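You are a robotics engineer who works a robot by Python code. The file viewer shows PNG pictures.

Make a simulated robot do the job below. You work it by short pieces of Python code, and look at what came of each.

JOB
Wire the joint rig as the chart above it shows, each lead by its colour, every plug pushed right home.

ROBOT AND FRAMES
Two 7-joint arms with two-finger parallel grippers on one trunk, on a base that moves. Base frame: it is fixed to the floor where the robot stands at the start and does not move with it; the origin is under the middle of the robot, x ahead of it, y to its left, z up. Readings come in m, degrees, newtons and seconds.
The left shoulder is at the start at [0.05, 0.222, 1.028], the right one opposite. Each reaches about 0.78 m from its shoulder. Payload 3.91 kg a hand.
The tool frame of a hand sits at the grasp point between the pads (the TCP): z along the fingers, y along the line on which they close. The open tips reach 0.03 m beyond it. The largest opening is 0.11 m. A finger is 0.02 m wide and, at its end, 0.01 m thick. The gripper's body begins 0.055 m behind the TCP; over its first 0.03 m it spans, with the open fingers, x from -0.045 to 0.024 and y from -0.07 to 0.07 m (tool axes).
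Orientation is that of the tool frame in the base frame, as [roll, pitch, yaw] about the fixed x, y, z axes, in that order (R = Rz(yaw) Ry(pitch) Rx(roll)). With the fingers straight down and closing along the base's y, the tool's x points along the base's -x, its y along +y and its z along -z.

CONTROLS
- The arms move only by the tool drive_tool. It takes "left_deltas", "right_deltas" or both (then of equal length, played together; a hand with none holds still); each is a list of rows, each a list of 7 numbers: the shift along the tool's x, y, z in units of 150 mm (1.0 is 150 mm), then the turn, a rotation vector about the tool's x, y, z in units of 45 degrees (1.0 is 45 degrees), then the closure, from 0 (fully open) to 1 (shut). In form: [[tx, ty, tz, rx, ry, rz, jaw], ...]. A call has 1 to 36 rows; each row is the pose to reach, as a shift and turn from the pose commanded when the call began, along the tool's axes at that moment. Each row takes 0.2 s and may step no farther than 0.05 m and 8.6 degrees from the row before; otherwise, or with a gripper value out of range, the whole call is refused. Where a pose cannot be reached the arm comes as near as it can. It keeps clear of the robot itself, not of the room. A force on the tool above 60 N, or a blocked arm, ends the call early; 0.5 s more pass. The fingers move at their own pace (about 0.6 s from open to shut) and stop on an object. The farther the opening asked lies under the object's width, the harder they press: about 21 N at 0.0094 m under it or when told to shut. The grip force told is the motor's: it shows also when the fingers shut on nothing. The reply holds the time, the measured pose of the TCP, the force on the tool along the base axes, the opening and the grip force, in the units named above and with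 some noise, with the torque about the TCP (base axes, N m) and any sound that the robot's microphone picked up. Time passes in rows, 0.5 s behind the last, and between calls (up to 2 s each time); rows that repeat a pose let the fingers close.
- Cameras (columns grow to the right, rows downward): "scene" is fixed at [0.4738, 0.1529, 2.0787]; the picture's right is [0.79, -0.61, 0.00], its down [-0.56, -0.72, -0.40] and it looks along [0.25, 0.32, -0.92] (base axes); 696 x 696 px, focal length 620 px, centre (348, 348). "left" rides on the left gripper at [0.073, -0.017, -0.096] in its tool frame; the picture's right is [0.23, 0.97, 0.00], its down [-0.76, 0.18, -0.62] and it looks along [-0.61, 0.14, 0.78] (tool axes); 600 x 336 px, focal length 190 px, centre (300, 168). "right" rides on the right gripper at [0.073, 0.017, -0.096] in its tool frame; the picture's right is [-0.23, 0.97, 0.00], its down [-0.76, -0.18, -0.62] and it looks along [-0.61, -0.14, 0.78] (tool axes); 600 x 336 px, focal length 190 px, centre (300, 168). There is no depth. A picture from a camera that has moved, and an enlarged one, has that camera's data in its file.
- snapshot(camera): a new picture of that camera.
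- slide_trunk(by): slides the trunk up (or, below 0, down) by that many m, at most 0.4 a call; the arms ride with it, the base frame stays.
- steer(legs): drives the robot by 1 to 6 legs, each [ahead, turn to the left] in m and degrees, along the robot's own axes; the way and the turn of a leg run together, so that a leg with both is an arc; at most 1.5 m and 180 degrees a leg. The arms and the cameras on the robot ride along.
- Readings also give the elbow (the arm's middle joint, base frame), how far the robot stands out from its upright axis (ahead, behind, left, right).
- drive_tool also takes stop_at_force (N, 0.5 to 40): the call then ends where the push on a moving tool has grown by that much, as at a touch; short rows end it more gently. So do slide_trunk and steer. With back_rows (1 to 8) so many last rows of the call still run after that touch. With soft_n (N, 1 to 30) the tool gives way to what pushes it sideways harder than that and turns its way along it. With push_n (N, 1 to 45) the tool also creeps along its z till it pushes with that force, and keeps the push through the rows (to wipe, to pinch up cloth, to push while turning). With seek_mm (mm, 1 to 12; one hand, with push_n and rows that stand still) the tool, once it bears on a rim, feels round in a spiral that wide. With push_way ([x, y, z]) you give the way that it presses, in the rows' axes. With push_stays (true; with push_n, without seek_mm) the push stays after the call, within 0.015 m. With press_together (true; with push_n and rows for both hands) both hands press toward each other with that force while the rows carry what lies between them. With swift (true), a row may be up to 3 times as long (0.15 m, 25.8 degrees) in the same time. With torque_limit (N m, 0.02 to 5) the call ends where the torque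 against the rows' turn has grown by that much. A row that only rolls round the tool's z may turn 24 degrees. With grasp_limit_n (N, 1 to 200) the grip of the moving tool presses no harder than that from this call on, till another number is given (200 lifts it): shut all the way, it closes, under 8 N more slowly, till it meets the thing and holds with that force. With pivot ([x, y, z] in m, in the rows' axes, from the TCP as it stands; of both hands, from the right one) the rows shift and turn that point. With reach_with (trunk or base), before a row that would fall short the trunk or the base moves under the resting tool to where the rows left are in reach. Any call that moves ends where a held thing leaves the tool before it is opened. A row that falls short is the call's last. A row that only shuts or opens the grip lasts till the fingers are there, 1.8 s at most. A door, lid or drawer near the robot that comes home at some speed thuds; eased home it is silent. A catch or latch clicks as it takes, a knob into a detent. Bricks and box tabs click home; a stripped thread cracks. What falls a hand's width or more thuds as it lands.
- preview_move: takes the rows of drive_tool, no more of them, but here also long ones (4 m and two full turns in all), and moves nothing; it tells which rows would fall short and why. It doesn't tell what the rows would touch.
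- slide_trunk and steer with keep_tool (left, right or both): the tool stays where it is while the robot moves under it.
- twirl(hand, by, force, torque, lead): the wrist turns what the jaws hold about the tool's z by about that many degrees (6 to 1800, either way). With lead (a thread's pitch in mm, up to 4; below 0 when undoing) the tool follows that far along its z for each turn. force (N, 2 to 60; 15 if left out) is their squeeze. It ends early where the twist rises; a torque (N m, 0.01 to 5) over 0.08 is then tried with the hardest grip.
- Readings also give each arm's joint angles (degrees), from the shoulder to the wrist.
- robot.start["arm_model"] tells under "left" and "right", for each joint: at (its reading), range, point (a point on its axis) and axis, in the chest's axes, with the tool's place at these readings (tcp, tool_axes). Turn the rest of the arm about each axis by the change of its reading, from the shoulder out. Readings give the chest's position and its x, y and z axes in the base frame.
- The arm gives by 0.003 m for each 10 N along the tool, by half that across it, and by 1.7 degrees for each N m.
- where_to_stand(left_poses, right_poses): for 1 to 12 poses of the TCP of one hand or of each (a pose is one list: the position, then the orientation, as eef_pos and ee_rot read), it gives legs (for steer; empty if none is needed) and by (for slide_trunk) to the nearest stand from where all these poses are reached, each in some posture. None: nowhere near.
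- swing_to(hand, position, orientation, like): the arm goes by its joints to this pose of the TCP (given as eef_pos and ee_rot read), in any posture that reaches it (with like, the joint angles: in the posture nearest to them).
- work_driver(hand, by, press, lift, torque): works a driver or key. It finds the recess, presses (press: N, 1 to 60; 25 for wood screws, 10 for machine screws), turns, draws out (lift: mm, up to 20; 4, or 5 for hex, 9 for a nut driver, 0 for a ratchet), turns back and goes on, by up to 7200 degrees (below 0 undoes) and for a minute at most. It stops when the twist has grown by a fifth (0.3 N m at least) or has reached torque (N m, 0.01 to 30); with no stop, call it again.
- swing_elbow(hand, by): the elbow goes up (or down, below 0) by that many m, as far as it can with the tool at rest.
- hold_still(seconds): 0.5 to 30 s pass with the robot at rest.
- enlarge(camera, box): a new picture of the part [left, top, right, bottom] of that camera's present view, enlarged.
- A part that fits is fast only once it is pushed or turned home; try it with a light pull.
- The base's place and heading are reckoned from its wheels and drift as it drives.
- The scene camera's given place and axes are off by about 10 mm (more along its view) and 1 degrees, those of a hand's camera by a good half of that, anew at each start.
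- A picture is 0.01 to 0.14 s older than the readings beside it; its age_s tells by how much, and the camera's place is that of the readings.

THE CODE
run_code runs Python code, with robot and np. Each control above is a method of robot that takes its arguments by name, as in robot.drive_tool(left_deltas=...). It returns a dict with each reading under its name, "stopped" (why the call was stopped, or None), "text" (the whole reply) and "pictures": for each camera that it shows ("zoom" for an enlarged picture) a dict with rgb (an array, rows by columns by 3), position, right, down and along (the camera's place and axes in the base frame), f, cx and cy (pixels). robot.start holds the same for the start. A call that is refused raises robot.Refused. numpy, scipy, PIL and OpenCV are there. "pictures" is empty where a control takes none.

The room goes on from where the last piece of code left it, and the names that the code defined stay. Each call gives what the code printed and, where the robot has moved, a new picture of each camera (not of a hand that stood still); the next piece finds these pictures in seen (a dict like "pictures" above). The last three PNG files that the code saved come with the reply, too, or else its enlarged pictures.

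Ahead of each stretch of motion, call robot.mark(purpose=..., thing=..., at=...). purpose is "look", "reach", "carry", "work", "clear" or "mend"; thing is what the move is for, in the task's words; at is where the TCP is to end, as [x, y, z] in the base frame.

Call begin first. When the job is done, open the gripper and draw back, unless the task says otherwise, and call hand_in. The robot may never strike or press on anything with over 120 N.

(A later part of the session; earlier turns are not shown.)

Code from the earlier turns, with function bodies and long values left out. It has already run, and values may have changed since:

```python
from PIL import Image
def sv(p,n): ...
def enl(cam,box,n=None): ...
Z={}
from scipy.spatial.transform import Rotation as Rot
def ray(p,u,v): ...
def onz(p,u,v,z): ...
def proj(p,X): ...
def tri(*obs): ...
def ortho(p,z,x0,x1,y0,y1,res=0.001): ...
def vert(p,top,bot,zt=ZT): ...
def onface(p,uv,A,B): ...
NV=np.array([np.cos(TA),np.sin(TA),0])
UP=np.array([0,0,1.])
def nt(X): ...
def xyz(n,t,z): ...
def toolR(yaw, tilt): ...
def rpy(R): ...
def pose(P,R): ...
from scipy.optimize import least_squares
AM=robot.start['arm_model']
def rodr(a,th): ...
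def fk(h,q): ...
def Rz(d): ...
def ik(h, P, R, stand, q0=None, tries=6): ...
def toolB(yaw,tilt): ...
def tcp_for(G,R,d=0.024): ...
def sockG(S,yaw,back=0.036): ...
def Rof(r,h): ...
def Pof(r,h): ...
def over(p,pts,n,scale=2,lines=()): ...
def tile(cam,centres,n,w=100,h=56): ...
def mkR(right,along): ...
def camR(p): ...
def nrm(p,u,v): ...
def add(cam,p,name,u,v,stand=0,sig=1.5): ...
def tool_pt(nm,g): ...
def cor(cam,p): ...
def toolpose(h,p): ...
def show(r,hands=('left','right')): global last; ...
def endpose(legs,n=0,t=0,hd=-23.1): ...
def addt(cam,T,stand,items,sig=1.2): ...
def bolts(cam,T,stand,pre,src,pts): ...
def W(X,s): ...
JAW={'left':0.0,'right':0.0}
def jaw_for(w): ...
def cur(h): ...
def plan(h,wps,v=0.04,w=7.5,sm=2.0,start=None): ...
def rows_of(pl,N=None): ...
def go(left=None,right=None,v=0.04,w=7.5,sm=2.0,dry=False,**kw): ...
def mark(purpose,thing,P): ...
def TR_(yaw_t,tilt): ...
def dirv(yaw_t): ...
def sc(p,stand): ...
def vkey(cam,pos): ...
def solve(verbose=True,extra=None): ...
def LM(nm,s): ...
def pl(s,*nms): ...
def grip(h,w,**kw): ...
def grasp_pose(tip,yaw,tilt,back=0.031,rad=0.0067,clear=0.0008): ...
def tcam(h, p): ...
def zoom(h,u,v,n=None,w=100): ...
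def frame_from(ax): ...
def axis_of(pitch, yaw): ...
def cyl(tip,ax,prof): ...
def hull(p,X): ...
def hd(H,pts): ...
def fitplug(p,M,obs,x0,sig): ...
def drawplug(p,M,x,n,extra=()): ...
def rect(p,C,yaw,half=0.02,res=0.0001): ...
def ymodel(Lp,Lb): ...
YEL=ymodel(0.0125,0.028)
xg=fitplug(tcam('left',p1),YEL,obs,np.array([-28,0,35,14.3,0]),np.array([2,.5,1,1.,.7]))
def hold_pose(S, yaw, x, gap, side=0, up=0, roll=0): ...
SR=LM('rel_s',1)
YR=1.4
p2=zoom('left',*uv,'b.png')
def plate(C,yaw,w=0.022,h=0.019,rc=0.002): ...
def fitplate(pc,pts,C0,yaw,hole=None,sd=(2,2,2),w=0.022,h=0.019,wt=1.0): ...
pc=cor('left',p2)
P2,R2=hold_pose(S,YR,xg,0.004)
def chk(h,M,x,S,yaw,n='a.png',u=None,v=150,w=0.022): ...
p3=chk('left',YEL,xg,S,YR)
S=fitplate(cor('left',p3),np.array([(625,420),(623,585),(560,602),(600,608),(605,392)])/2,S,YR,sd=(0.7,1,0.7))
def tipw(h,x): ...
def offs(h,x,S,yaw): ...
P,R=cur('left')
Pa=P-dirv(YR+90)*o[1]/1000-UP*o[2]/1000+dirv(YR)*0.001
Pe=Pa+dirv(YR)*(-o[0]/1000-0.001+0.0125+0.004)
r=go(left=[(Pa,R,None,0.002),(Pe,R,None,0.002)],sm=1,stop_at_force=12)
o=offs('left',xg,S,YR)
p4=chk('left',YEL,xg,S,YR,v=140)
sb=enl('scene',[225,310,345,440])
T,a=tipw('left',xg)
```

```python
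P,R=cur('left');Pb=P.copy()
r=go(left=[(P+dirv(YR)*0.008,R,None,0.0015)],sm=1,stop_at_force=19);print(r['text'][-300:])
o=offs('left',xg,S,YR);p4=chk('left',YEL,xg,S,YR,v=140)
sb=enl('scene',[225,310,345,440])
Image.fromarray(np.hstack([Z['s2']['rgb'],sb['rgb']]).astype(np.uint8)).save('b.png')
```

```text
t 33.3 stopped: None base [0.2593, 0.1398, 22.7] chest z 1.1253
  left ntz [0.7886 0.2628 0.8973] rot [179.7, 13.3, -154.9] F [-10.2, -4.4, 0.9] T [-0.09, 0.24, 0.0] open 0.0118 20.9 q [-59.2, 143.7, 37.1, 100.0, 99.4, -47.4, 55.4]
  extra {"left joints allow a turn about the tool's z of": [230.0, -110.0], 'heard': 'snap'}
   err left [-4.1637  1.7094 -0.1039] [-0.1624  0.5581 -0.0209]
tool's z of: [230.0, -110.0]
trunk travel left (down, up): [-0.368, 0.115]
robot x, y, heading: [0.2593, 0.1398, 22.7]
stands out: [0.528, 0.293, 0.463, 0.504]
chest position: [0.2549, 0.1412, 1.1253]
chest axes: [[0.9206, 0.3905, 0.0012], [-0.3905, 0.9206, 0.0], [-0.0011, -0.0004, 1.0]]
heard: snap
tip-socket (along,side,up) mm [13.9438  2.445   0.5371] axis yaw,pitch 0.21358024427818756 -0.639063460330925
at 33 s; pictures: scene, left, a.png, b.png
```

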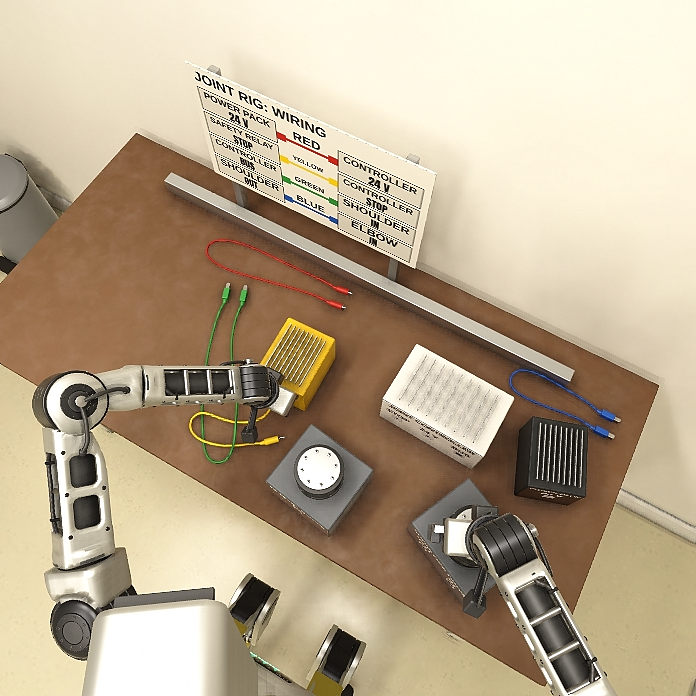

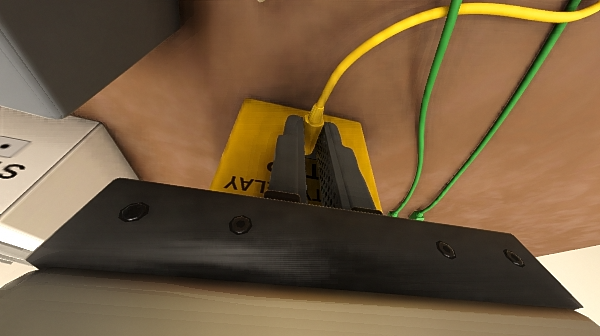

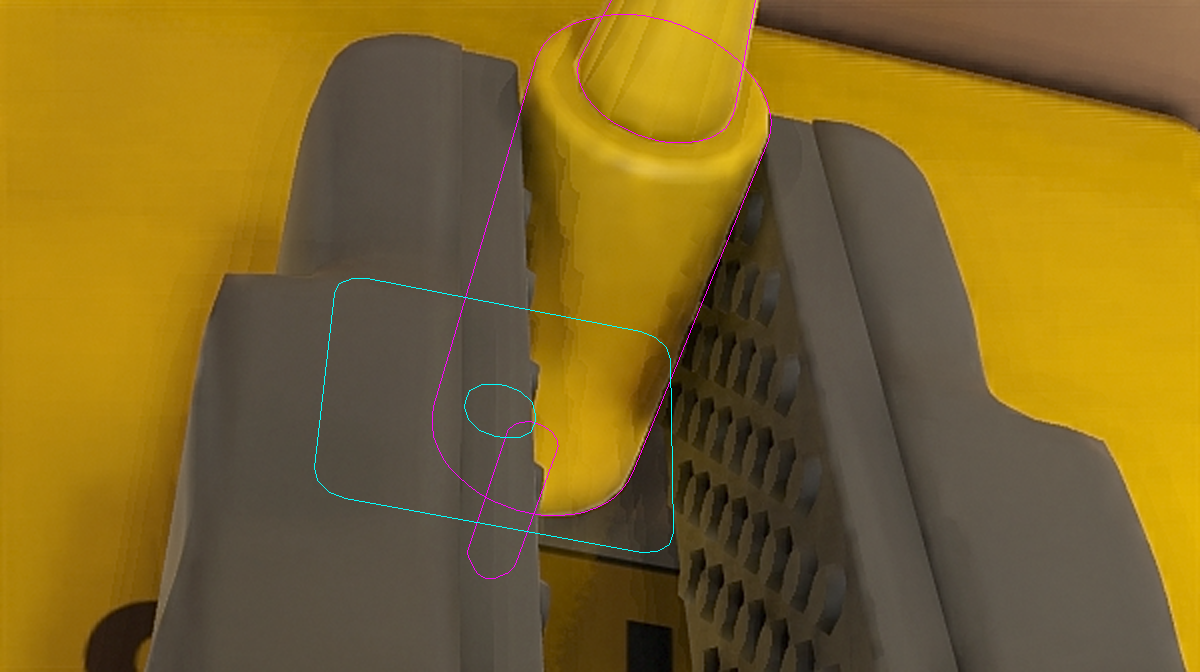

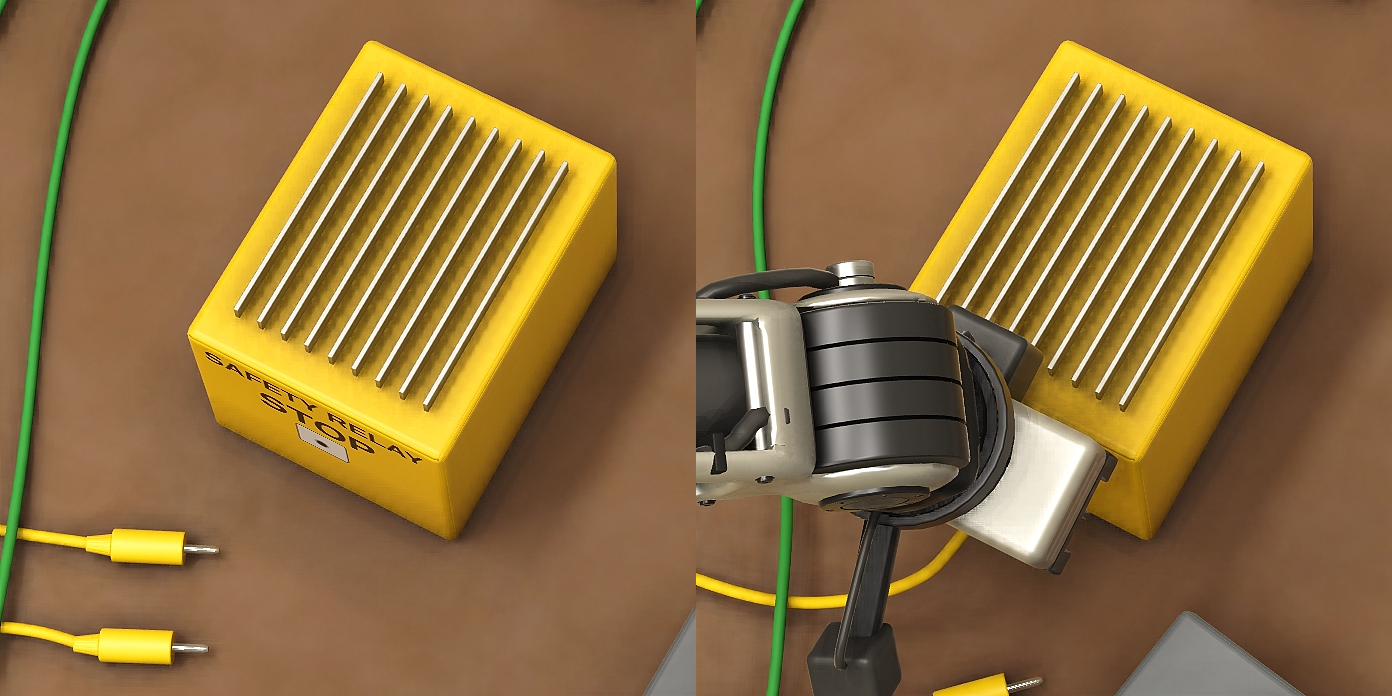

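```python
def gap(h,p,x,Lp,pts,yaw):
    P,R=toolpose(h,p);a=R@axis_of(x[3],x[4]);return fitplate(cor(h,p),np.array(pts)/2,P+R@x[:3]/1000-a*Lp,yaw,sd=(4,0.2,0.1))
gap('left',p4,xg,0.0125,[(550,552),(600,561),(670,574)],YR)
def nudge(h,d,n=2,hold=2,jaw=None,**kw):
    P,R=cur(h);j=JAW[h] if jaw is None else jaw;v=R.T@np.asarray(d)/0.15
    rows=[[float(x) for x in v*(i+1)/n]+[0,0,0,JAW[h]] for i in range(n)]+[[float(x) for x in v]+[0,0,0,j]]*hold
    r=robot.drive_tool(**{h+'_deltas':rows},**kw);JAW[h]=j;show(r,(h,));return r
r=nudge('left',-dirv(YR)*0.0055,n=2,hold=2)
p5=chk('left',YEL,xg,S,YR,v=140)
```

```text
plate shift [-0.7197 -0.     -0.0005] sd [0.1515 0.2    0.1   ] res [ 0.1  0.1 -0.1]
t 34.2 stopped: None base [0.2594, 0.1398, 22.7] chest z 1.1247
  left ntz [0.7884 0.2627 0.897 ] rot [179.8, 13.8, -154.9] F [-1.4, 1.0, -2.3] T [-0.02, 0.1, 0.02] open 0.0118 20.7 q [-58.8, 143.6, 36.7, 100.9, 98.3, -46.8, 56.6]
  extra {'left_mean force': [-1.72, 1.34, -2.78], 'right_mean force': [0.01, -0.18, 0.05], "left joints allow a turn about the tool's z of": [230.0, -110.0]}
at 34 s; pictures: scene, a.png
```

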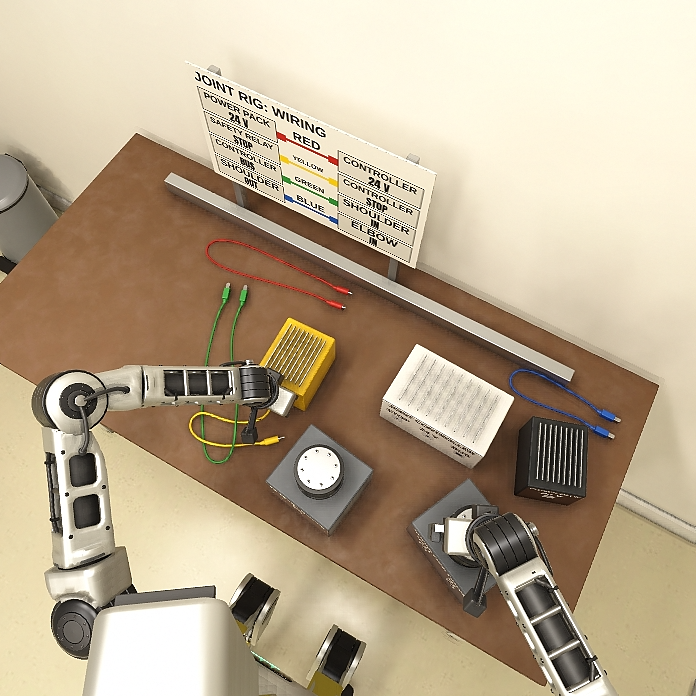

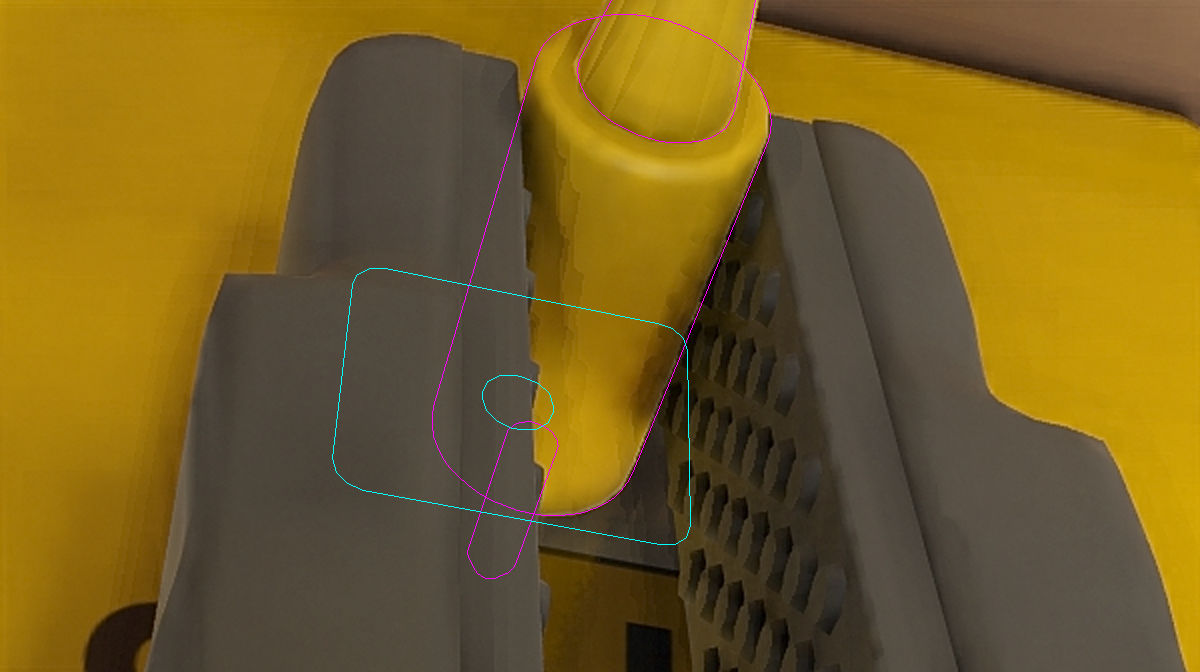

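```python
r=nudge('left',-dirv(YR)*0.003,n=1,hold=2);print(nt(r['left_mean force']))
p5=zoom('left',310,140,'b.png')
ps=sc(enl('scene',[180,385,300,505],'a.png'),1)
```

```text
t 34.9 stopped: None base [0.2594, 0.1398, 22.7] chest z 1.1262
  left ntz [0.7881 0.2628 0.8968] rot [179.8, 14.3, -154.9] F [4.5, 3.0, -4.6] T [0.03, -0.02, 0.05] open 0.0118 20.9 q [-58.5, 143.4, 36.4, 101.5, 97.4, -46.3, 57.4]
  extra {'left_mean force': [3.52, 3.83, -4.01], 'right_mean force': [0.23, -0.34, -0.06], "left joints allow a turn about the tool's z of": [230.0, -110.0]}
[ 4.7404  2.1419 -4.01  ]
at 35 s; pictures: scene, b.png, a.png
```

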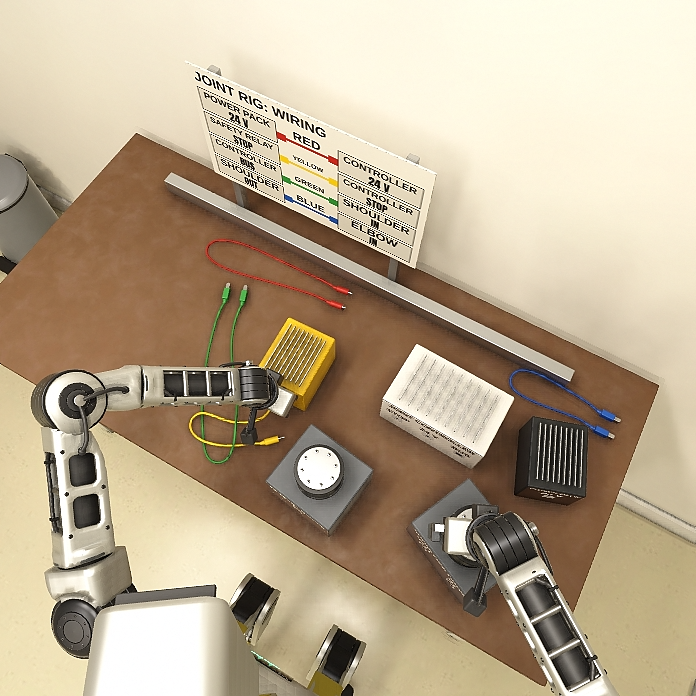

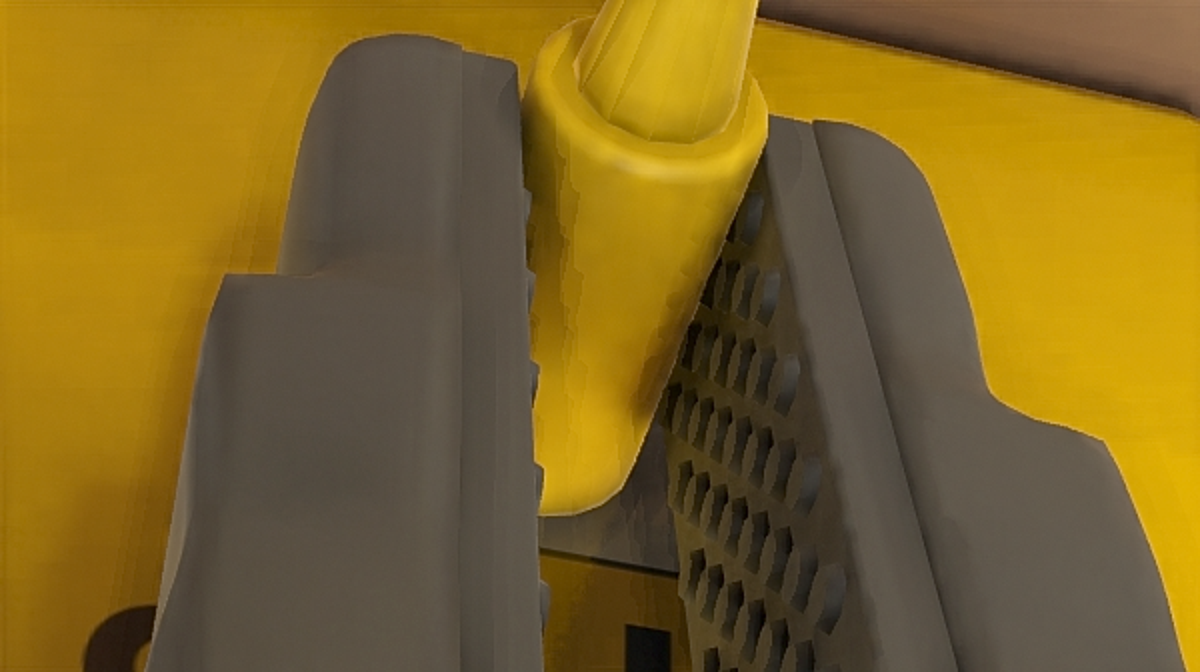

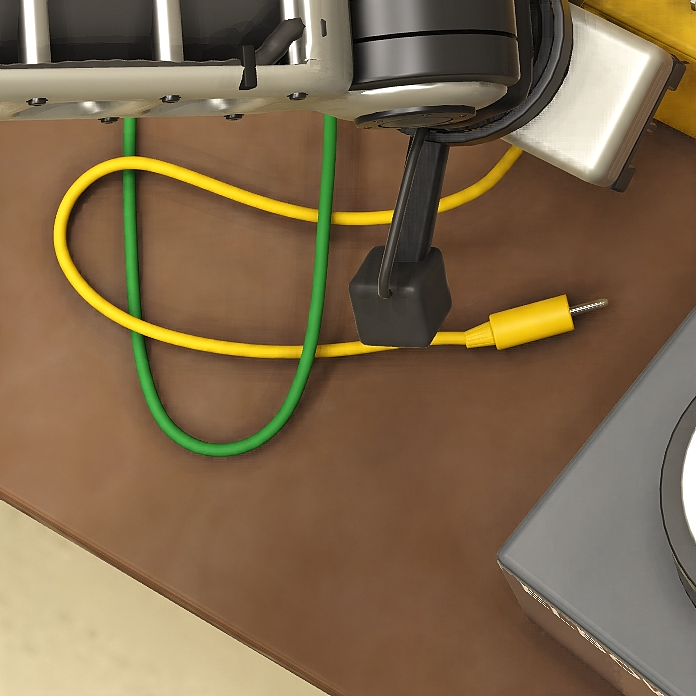

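```python
tipA=onz(ps,608,302,0.827);rear=onz(ps,493,331,0.827);d=nt(tipA-rear);YA=np.degrees(np.arctan2(d[1],d[0]));print(nt(tipA),np.linalg.norm(d),YA)
def stand_now(r=None):
    r=r or last;b=r['robot x, y, heading'];c=nt([b[0],b[1],0]);return (c[0],c[1],b[2]-23.1,r['chest position'][2])
def fkw(h,q,stand):
    C=xyz(stand[0],stand[1],stand[3]);Rc=Rz(stand[2]+23.1);p,R,pts=fk(h,q);return C+Rc@p,Rc@R,[C+Rc@x for x in pts]
PGa,RGa,_=grasp_pose(tipA,YA,18,back=0.0305)
P,R=cur('left');stn=stand_now();qn=np.array(last['left_joint angles'])
Pup=xyz(0.74,0.30,1.04);Rup=TR_(-15,14)
def ikn(h,P,R,stand,q0,wq=0.02):
    C=xyz(stand[0],stand[1],stand[3]);Rc=Rz(stand[2]+23.1);Pc=Rc.T@(np.asarray(P)-C);Rr=Rc.T@R;rg=np.array(AM[h]['range']);q0=np.array(q0,float)
    def res(q):
        p,r_,pts=fk(h,q);return np.r_[(p-Pc)*1000,Rot.from_matrix(r_@Rr.T).as_rotvec()*300,wq*(q-q0)]
    o=least_squares(res,np.clip(q0,rg[:,0]+.1,rg[:,1]-.1),bounds=(rg[:,0],rg[:,1]));return o.x,np.linalg.norm(o.fun[:6])
qa,e=ikn('left',Pup,Rup,stn,qn);print(qa,e)
for q0 in ([60,55,-70,100,80,-70,-10],[80,50,-90,100,90,-70,-10],[100,45,-110,100,100,-65,-10]):
    qb,e=ikn('left',PGa+UP*0.13,RGa,stn,q0);print(qb,e)
    for s in np.linspace(0,1,6):
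        p_,R_,pts=fkw('left',qa+(qb-qa)*s,stn);print('   ',nt(p_),nt(R_[:,2]),nt(pts[3]))
```

```text
[0.7444 0.2157 0.827 ] 0.04156548040250978 -46.28245166129413
[-37.1439 124.6794  42.4193 109.8171 109.0169 -68.4327  27.5082] 0.006201757630981442
[ 73.6029  61.8763 -62.8624 117.9822  86.4805 -86.8449   8.0106] 0.00421138405216568
    [0.74 0.3  1.04] [ 0.2337 -0.0626 -0.9703] [0.4673 0.4849 1.2611]
    [0.7117 0.3984 1.0457] [ 0.2819 -0.0158 -0.9593] [0.3956 0.5213 1.2361]
    [0.6867 0.4294 1.0163] [ 0.2852 -0.0913 -0.9541] [0.3607 0.542  1.1778]
    [0.6883 0.3957 0.9818] [ 0.2643 -0.2139 -0.9404] [0.3744 0.5453 1.1156]
    [0.7054 0.3221 0.9701] [ 0.2246 -0.2836 -0.9323] [0.4287 0.5312 1.0801]
    [0.7175 0.2437 0.9827] [ 0.2136 -0.2233 -0.9511] [0.4989 0.5017 1.0909]
[ 90.7837  64.255  -83.3669 117.9832  91.2135 -78.4944   8.1818] 0.004257866319463805
    [0.74 0.3  1.04] [ 0.2337 -0.0626 -0.9703] [0.4673 0.4849 1.2611]
    [0.7107 0.4033 1.0467] [ 0.2936 -0.0227 -0.9557] [0.3896 0.5208 1.2398]
    [0.6868 0.4305 1.0147] [ 0.3072 -0.1226 -0.9437] [0.3537 0.5417 1.181 ]
    [0.6922 0.3871 0.9802] [ 0.2862 -0.2656 -0.9206] [0.3721 0.5457 1.1222]
    [0.709  0.3088 0.9714] [ 0.2331 -0.3284 -0.9153] [0.4302 0.5332 1.0993]
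    [0.7175 0.2437 0.9827] [ 0.2136 -0.2233 -0.9511] [0.4939 0.5071 1.1305]
[ 110.5827   63.4757 -106.7281  117.9841   96.5011  -69.5321    7.5557] 0.0049411867540736345
    [0.74 0.3  1.04] [ 0.2337 -0.0626 -0.9703] [0.4673 0.4849 1.2611]
    [0.7089 0.4092 1.0462] [ 0.3075 -0.0405 -0.9507] [0.3818 0.5218 1.2402]
    [0.6876 0.4278 1.0089] [ 0.3328 -0.1802 -0.9256] [0.3472 0.5426 1.1768]
    [0.6986 0.3679 0.9759] [ 0.3043 -0.3492 -0.8863] [0.3753 0.5453 1.1211]
    [0.7131 0.2847 0.9718] [ 0.2307 -0.393  -0.8901] [0.4388 0.5316 1.1163]
    [0.7175 0.2437 0.9827] [ 0.2136 -0.2233 -0.9511] [0.4893 0.5054 1.1735]
at 35 s; pictures: none, as the robot has not moved
```

```python
mark('clear','yellow plug in the safety relay',Pup)
def release(h,w=0.03,undo=None):
    P,R=cur(h);v=np.zeros(3) if undo is None else R.T@np.asarray(undo)/0.15
    j=jaw_for(w);row=[float(x) for x in v]+[0,0,0]
    r=robot.drive_tool(**{h+'_deltas':[row+[JAW[h]],row+[j]]});JAW[h]=j;return r
r=release('left',0.03,dirv(YR)*0.002)
pr1=zoom('left',310,140,'a.png')
P,R=cur('left')
r=go(left=[(P+UP*0.04-NV*0.01,R,None),(Pup,Rup,None)])
pr2=robot.snapshot(camera='left')['pictures']['left']
Ppre=PGa+UP*0.08
qb,e=ikn('left',Ppre,RGa,stn,[90,60,-85,110,90,-75,8]);print(qb,e)
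mark('reach','yellow lead, second plug',PGa)
r=robot.swing_to(hand='left',position=[float(x) for x in Ppre],orientation=[float(x) for x in rpy(RGa)],like=[float(x) for x in qb]);show(r,('left',))
pc=cor('left',robot.snapshot(camera='left')['pictures']['left']);uv=proj(pc,tipA-0.025*dirv(YA));print(uv)
pg=zoom('left',*uv,'b.png');print(proj(cor('left',pg),tipA)*2)
```

```text
t 37.4 stopped: None base [0.2594, 0.1398, 22.7] chest z 1.1259
  left ntz [0.7399 0.2996 1.0382] rot [179.8, 13.8, -172.1] F [0.1, 0.5, 0.4] T [0.0, 0.03, 0.04] open 0.0297 0.1 q [-36.3, 127.2, 40.4, 109.1, 110.8, -66.6, 26.9]
  extra {"left joints allow a turn about the tool's z of": [200.0, -160.0]}
   err left [-1.2889  0.2406  0.0729] [ 0.1911  0.3258 -0.2345]
[ 86.0812  64.6265 -87.9702 118.4181  85.235  -71.6459   8.308 ] 0.0018112894477381222
t 41.8 stopped: None base [0.2593, 0.1398, 22.7] chest z 1.1221
  left ntz [0.7171 0.2438 0.9317] rot [179.9, 17.8, 156.8] F [-0.2, 0.0, -0.3] T [-0.01, 0.02, -0.03] open 0.0297 0.1 q [84.4, 63.2, -85.2, 117.7, 85.0, -73.4, 8.6]
[311.3514  77.8801]
[526.364  600.4279]
at 42 s; pictures: scene, left, a.png, b.png
```

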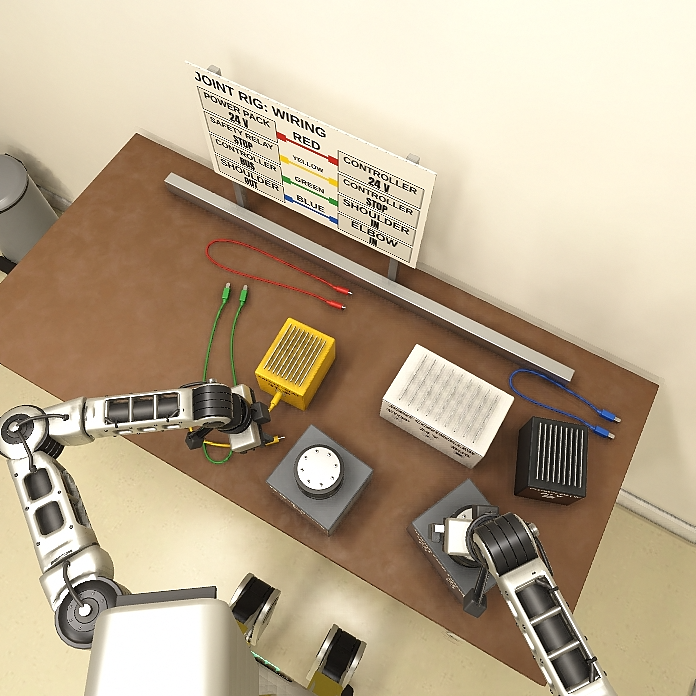

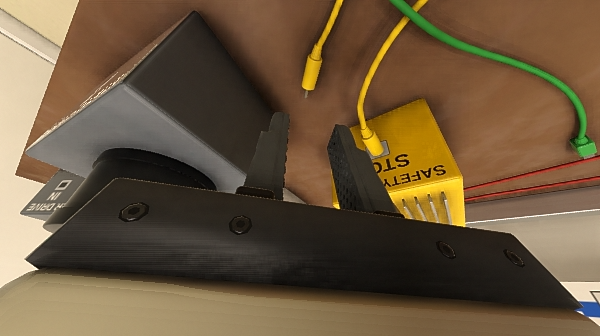

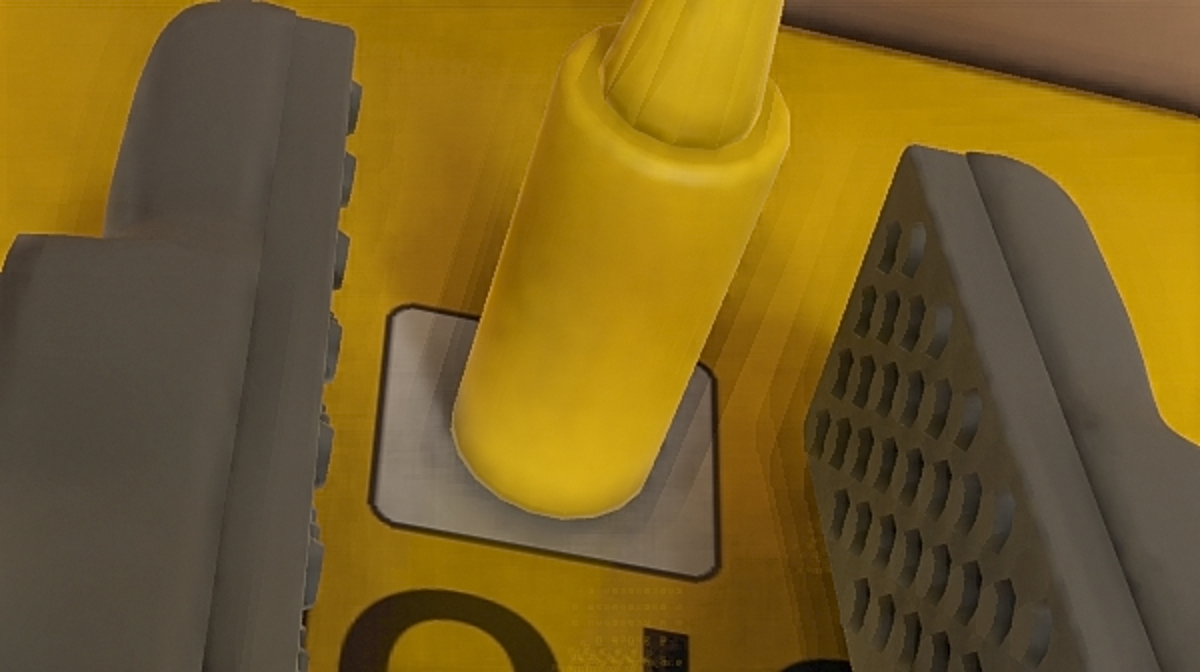

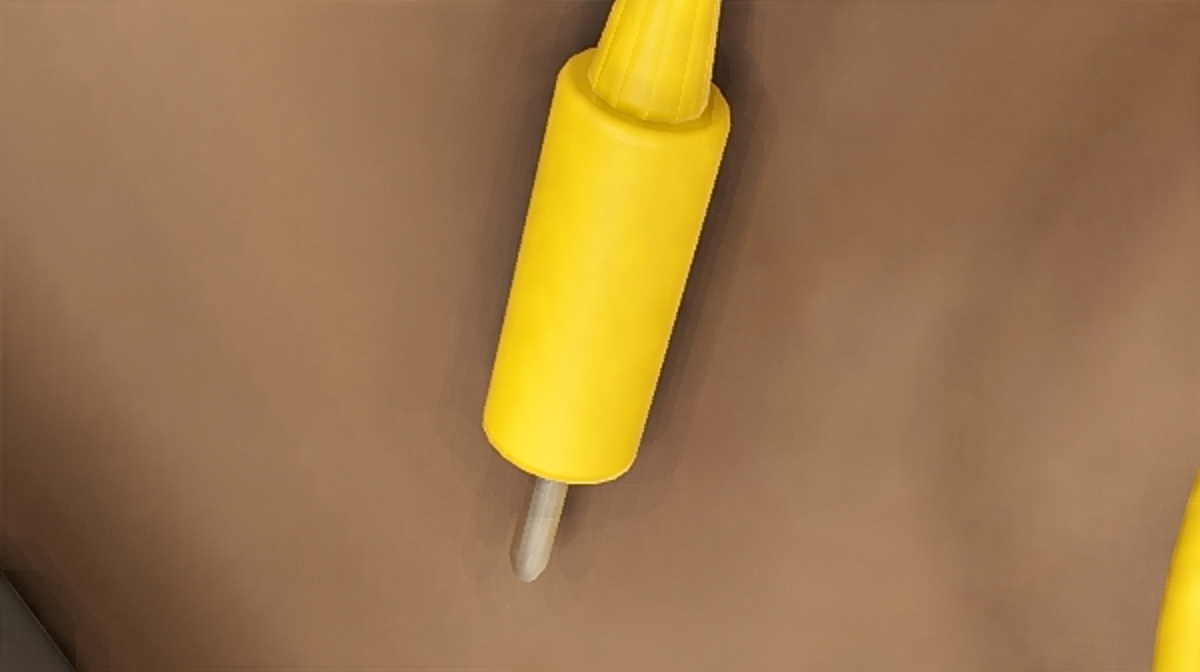

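```python
pc=cor('left',pg);tipA=onz(pc,527/2,577/2,0.827);rear=onz(pc,652/2,88/2,0.827);d=nt(tipA-rear);YA=np.degrees(np.arctan2(d[1],d[0]));print(nt(tipA),np.linalg.norm(d),YA)
PGa,RGa,_=grasp_pose(tipA,YA,18,back=0.0295)
r=go(left=[(PGa+UP*0.03,RGa,None,0.025),(PGa,RGa,None,0.012)],sm=1.5)
p0=zoom('left',310,135,'a.png')
```

```text
[0.7424 0.217  0.827 ] 0.04156468222135035 -45.45335719685095
t 43.6 stopped: None base [0.2593, 0.1398, 22.7] chest z 1.1221
  left ntz [0.7184 0.2441 0.8549] rot [-179.9, 18.3, 157.4] F [0.2, -0.6, 0.0] T [0.0, 0.0, 0.01] open 0.0297 0.1 q [74.6, 62.0, -89.2, 115.3, 75.2, -63.5, 9.3]
  extra {"left joints allow a turn about the tool's z of": [180.0, -160.0]}
   err left [ 1.4644 -0.7342  2.6201] [-0.1879 -0.1624 -0.319 ]
at 44 s; pictures: scene, left, a.png
```

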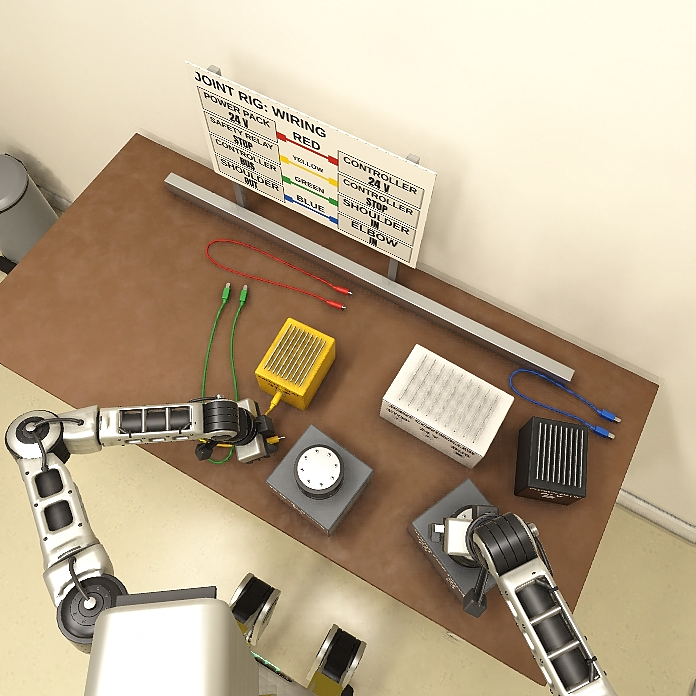

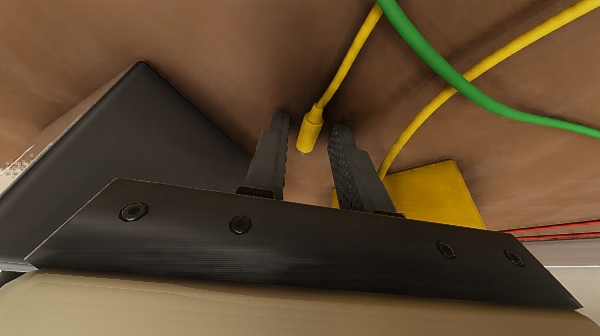

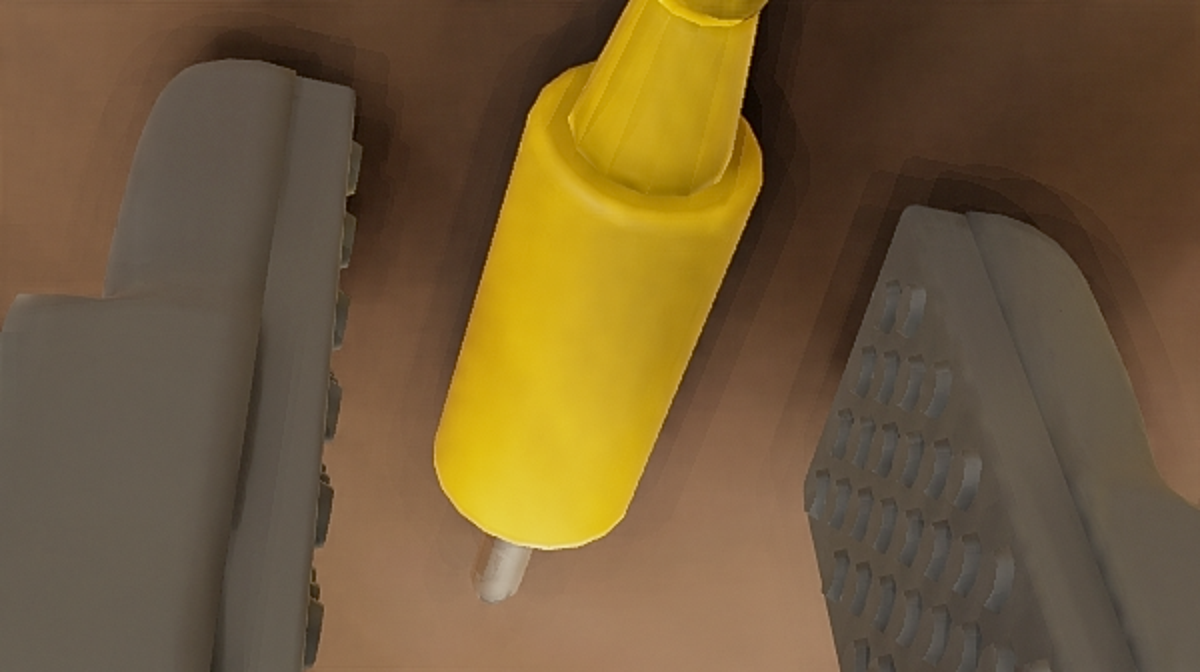

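```python
obs=dict(body=np.array([(530,112),(437,440),(483,277),(759,190),(625,514),(692,352),(438,480),(480,530),(545,549),(595,540),(555,77),(595,62),(748,125),(763,165)])/2,pin=np.array([(474,588),(492,601),(516,592),(495,540)])/2)
x1=fitplug(tcam('left',p0),YEL,obs,np.array([-27,0,36,18.3,0]),np.array([3,3,3,0.4,2]))
def depth0(x): return x[2]+x[0]*np.tan(np.radians(x[3]))
dz=depth0(x1)-26.6;print('axis depth at x=0',depth0(x1),'lower by',dz)
if dz>0.6: r=nudge('left',-UP*min(dz,2.5)/1000,n=1,hold=0)
r=grip('left',0.0)
p1=zoom('left',310,135,'a.png')
```

```text
fit [-26.5723   0.2059  37.7059  17.7283   0.6926] sd [0.2424 0.0907 0.3416 0.3072 0.1674] res [ 1.2  0.3  0.7  0.5  1.4  1.3 -0.8 -1.1  0.2  0.8 -0.1 -0.6 -0.4 -0.1 -2.  -0.1  1.1  4.6]
axis depth at x=0 29.211106514773384 lower by 2.6111065147733825
t 44.2 stopped: None base [0.2594, 0.1398, 22.7] chest z 1.1221
  left ntz [0.7167 0.2433 0.8519] rot [-179.9, 18.3, 157.4] F [0.5, 0.2, 0.1] T [-0.03, 0.01, 0.0] open 0.0297 0.1 q [74.3, 62.0, -89.3, 115.1, 74.8, -63.2, 9.3]
  extra {"left joints allow a turn about the tool's z of": [180.0, -160.0]}
t 44.7 stopped: None base [0.2594, 0.1398, 22.7] chest z 1.1221
  left ntz [0.7167 0.2433 0.8518] rot [-179.9, 18.4, 157.9] F [-0.6, 0.4, 0.5] T [-0.04, 0.0, -0.04] open 0.0118 21.1 q [74.3, 62.0, -89.3, 115.2, 74.6, -63.3, 10.0]
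  extra {'left_mean force': [0.37, -0.19, -0.28], 'right_mean force': [0.42, -0.25, -0.35], "left joints allow a turn about the tool's z of": [180.0, -160.0]}
at 45 s; pictures: scene, left, a.png
```

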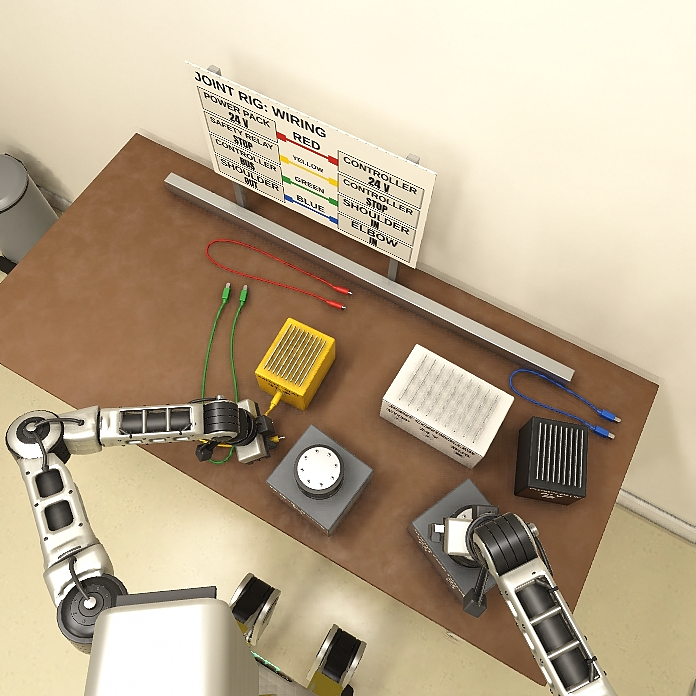

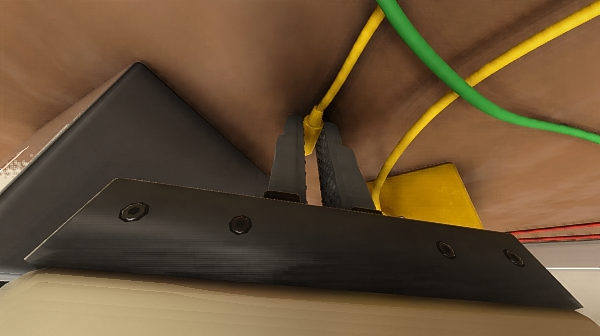

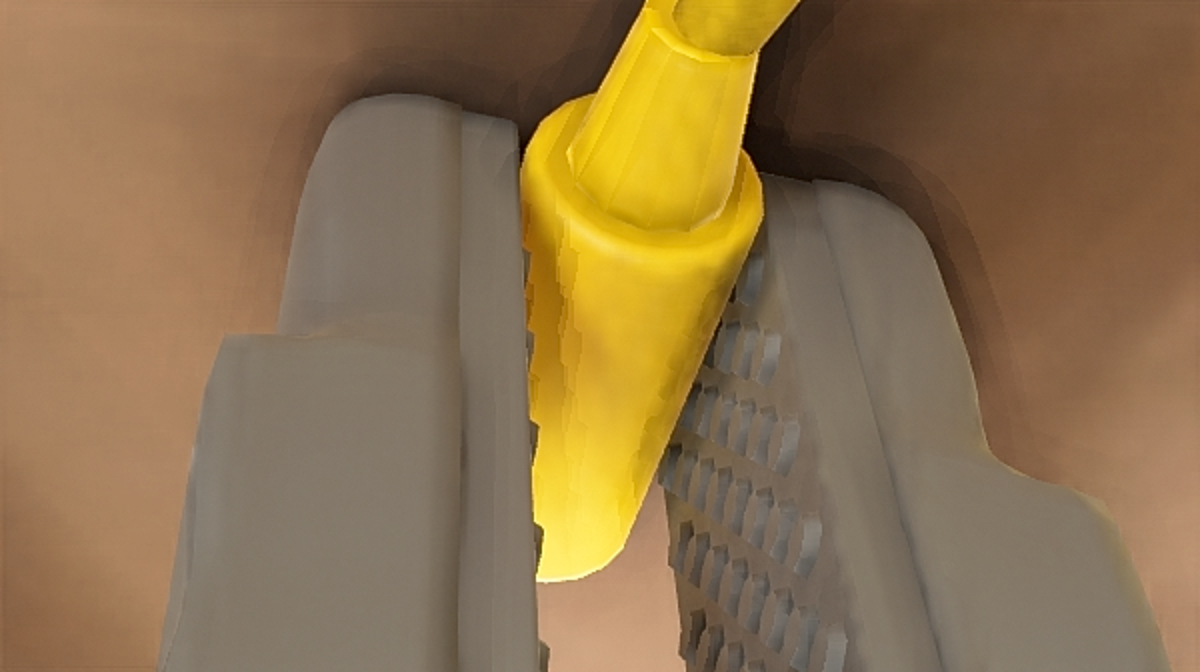

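```python
obs=dict(body=np.array([(526,152),(545,118),(590,95),(750,152),(763,195),(755,240),(700,362),(623,548),(600,571),(555,582)])/2)
xg=fitplug(tcam('left',p1),YEL,obs,np.array([-27.3,0,35.3,18,-0.2]),np.array([1.5,.4,0.7,0.6,.5]))
SC=LM('c_stop',1);YC=-2.6
P2,R2=hold_pose(SC,YC,xg,0.006);print(nt(P2))
P,R=cur('left')
wps=[(P+UP*0.05,None,None,0.025),(xyz(0.775,0.185,0.975),TR_(-35,18),None),(xyz(0.82,0.06,0.975),R2,None),(P2+UP*0.04-NV*0.006,R2,None,0.025),(P2,R2,None,0.012)]
go(left=wps,v=0.03,dry=True)
mark('carry','yellow plug to the controller STOP socket',P2)
r=go(left=wps,v=0.03)
p3=chk('left',YEL,xg,SC,YC)
pr=zoom('right',360,158,'b.png')
```

```text
fit [-27.3908  -0.1033  35.3137  17.447    0.0157] sd [0.286  0.1994 0.3868 0.5132 0.2797] res [ 0.2  0.8  0.3 -1.9  1.   0.3  1.7 -0.  -0.9 -0.3]
[0.8367 0.0308 0.8945]
18 every row is in reach
t 48.6 stopped: None base [0.2594, 0.1397, 22.7] chest z 1.1214
  left ntz [0.8367 0.0317 0.8944] rot [179.8, 17.4, -159.8] F [-2.5, 3.1, 1.6] T [0.06, 0.1, -0.07] open 0.0118 21.5 q [84.6, 10.0, -90.6, 74.2, 69.6, -79.0, 63.4]
  extra {"left joints allow a turn about the tool's z of": [230.0, -150.0]}
   err left [-0.6006 -0.42   -0.4114] [ 0.1016  0.143  -0.2069]
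at 49 s; pictures: scene, left, a.png, b.png
```

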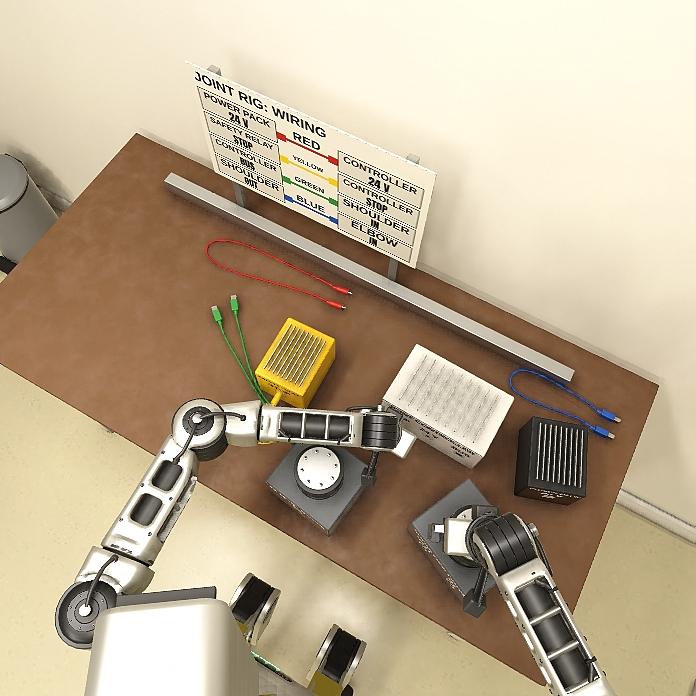

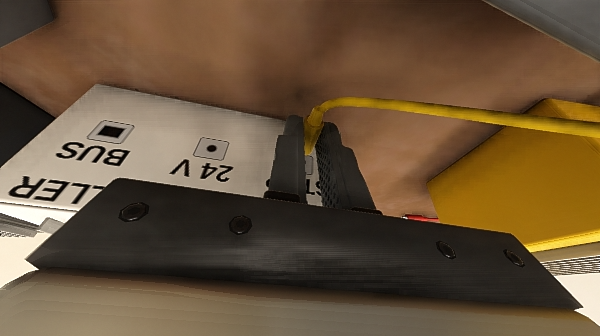

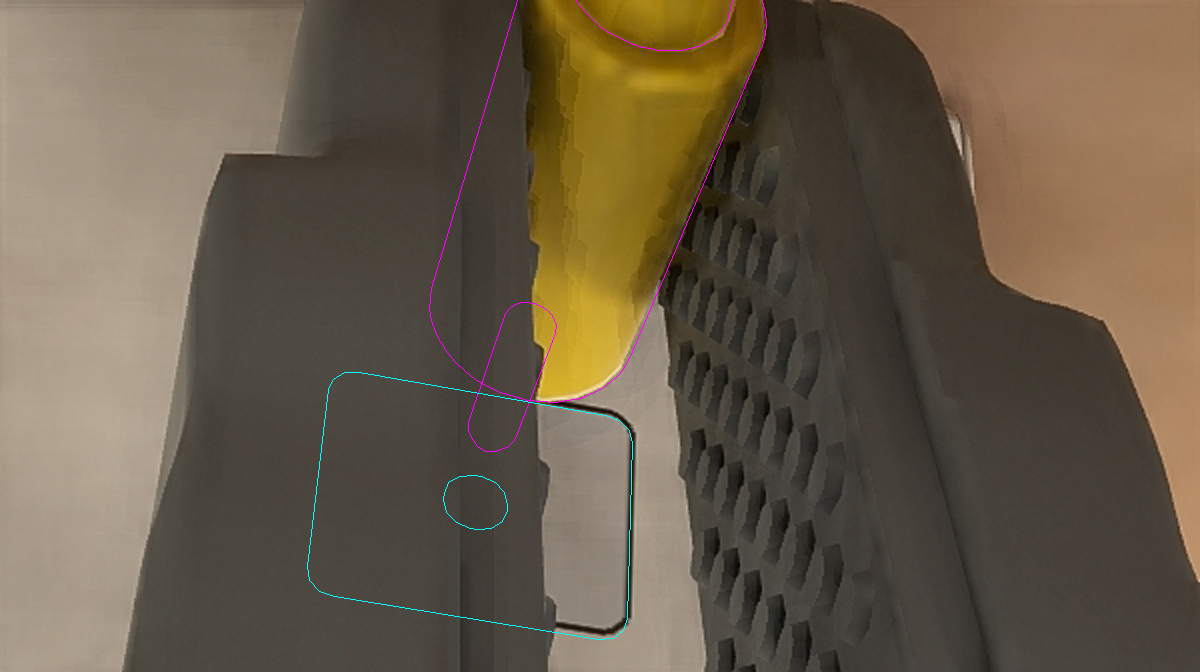

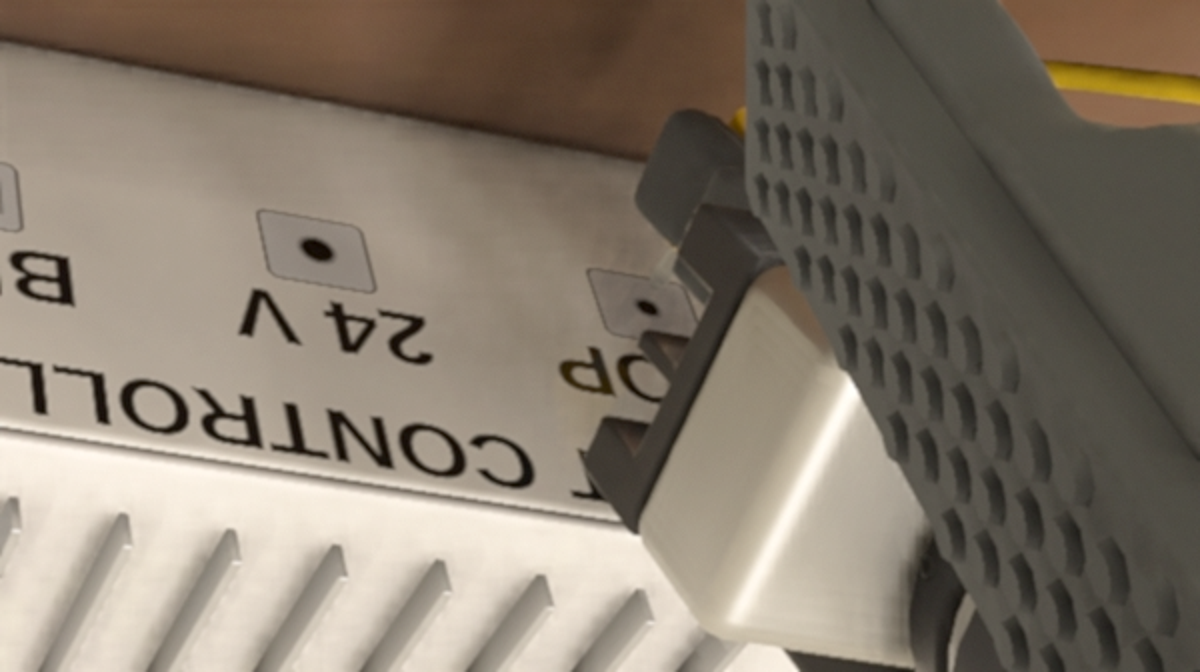

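```python
pr=enl('right',[400,30,600,200],'a.png')
enl('scene',[190,340,350,500],'b.png')
enl('left',[380,0,600,200],'c.png');
print(nt(last['left_wrist_force']))
```

```text
[-1.0833  3.8323  1.6   ]
at 49 s; pictures: a.png, b.png, c.png
```

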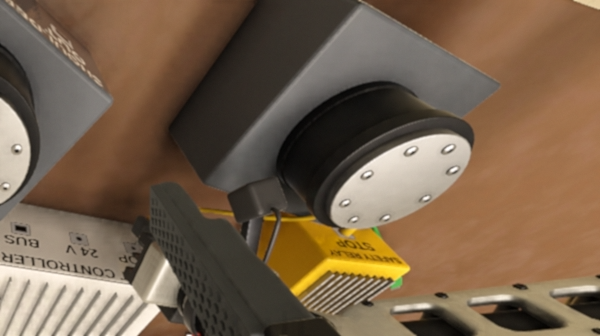

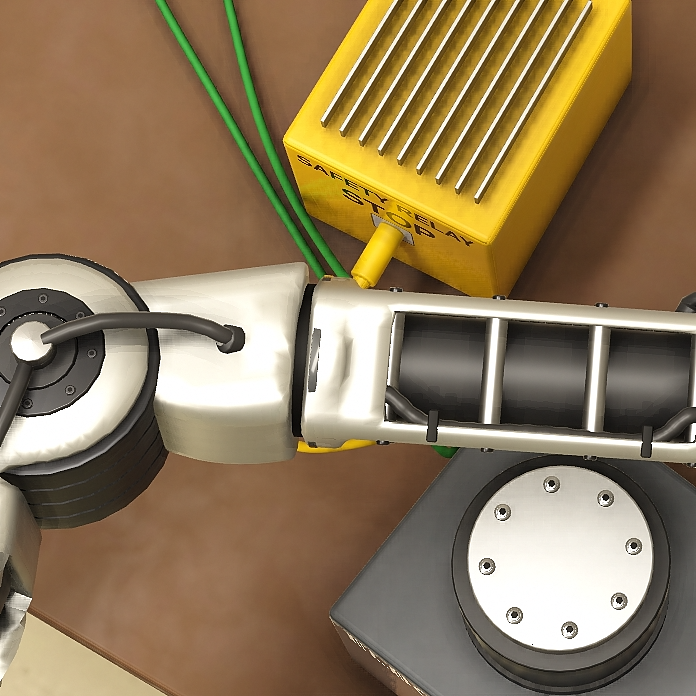

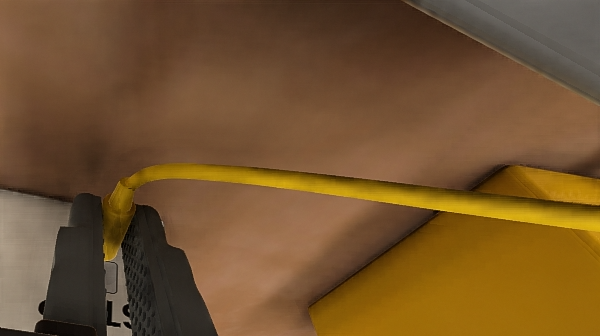

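```python
r=robot.hold_still(seconds=0.5);show(r,('left',));print(nt(r['left_wrist_force']))
p3=chk('left',YEL,xg,SC,YC)
pl_=tile('left',[(212,148),(112,132)],'b.png')
```

```text
t 49.1 stopped: None base [0.2594, 0.1398, 22.7] chest z 1.1214
  left ntz [0.8367 0.0317 0.8943] rot [179.8, 17.4, -159.8] F [-2.4, 1.7, 1.4] T [0.06, 0.13, -0.03] open 0.0118 21.5 q [84.5, 10.0, -90.6, 74.2, 69.6, -79.0, 63.5]
  extra {'left_mean force': [-2.22, 1.69, 1.24], 'right_mean force': [0.19, -0.37, -0.14]}
[-1.5406  2.5053  1.4   ]
at 49 s; pictures: scene, a.png, b.png
```

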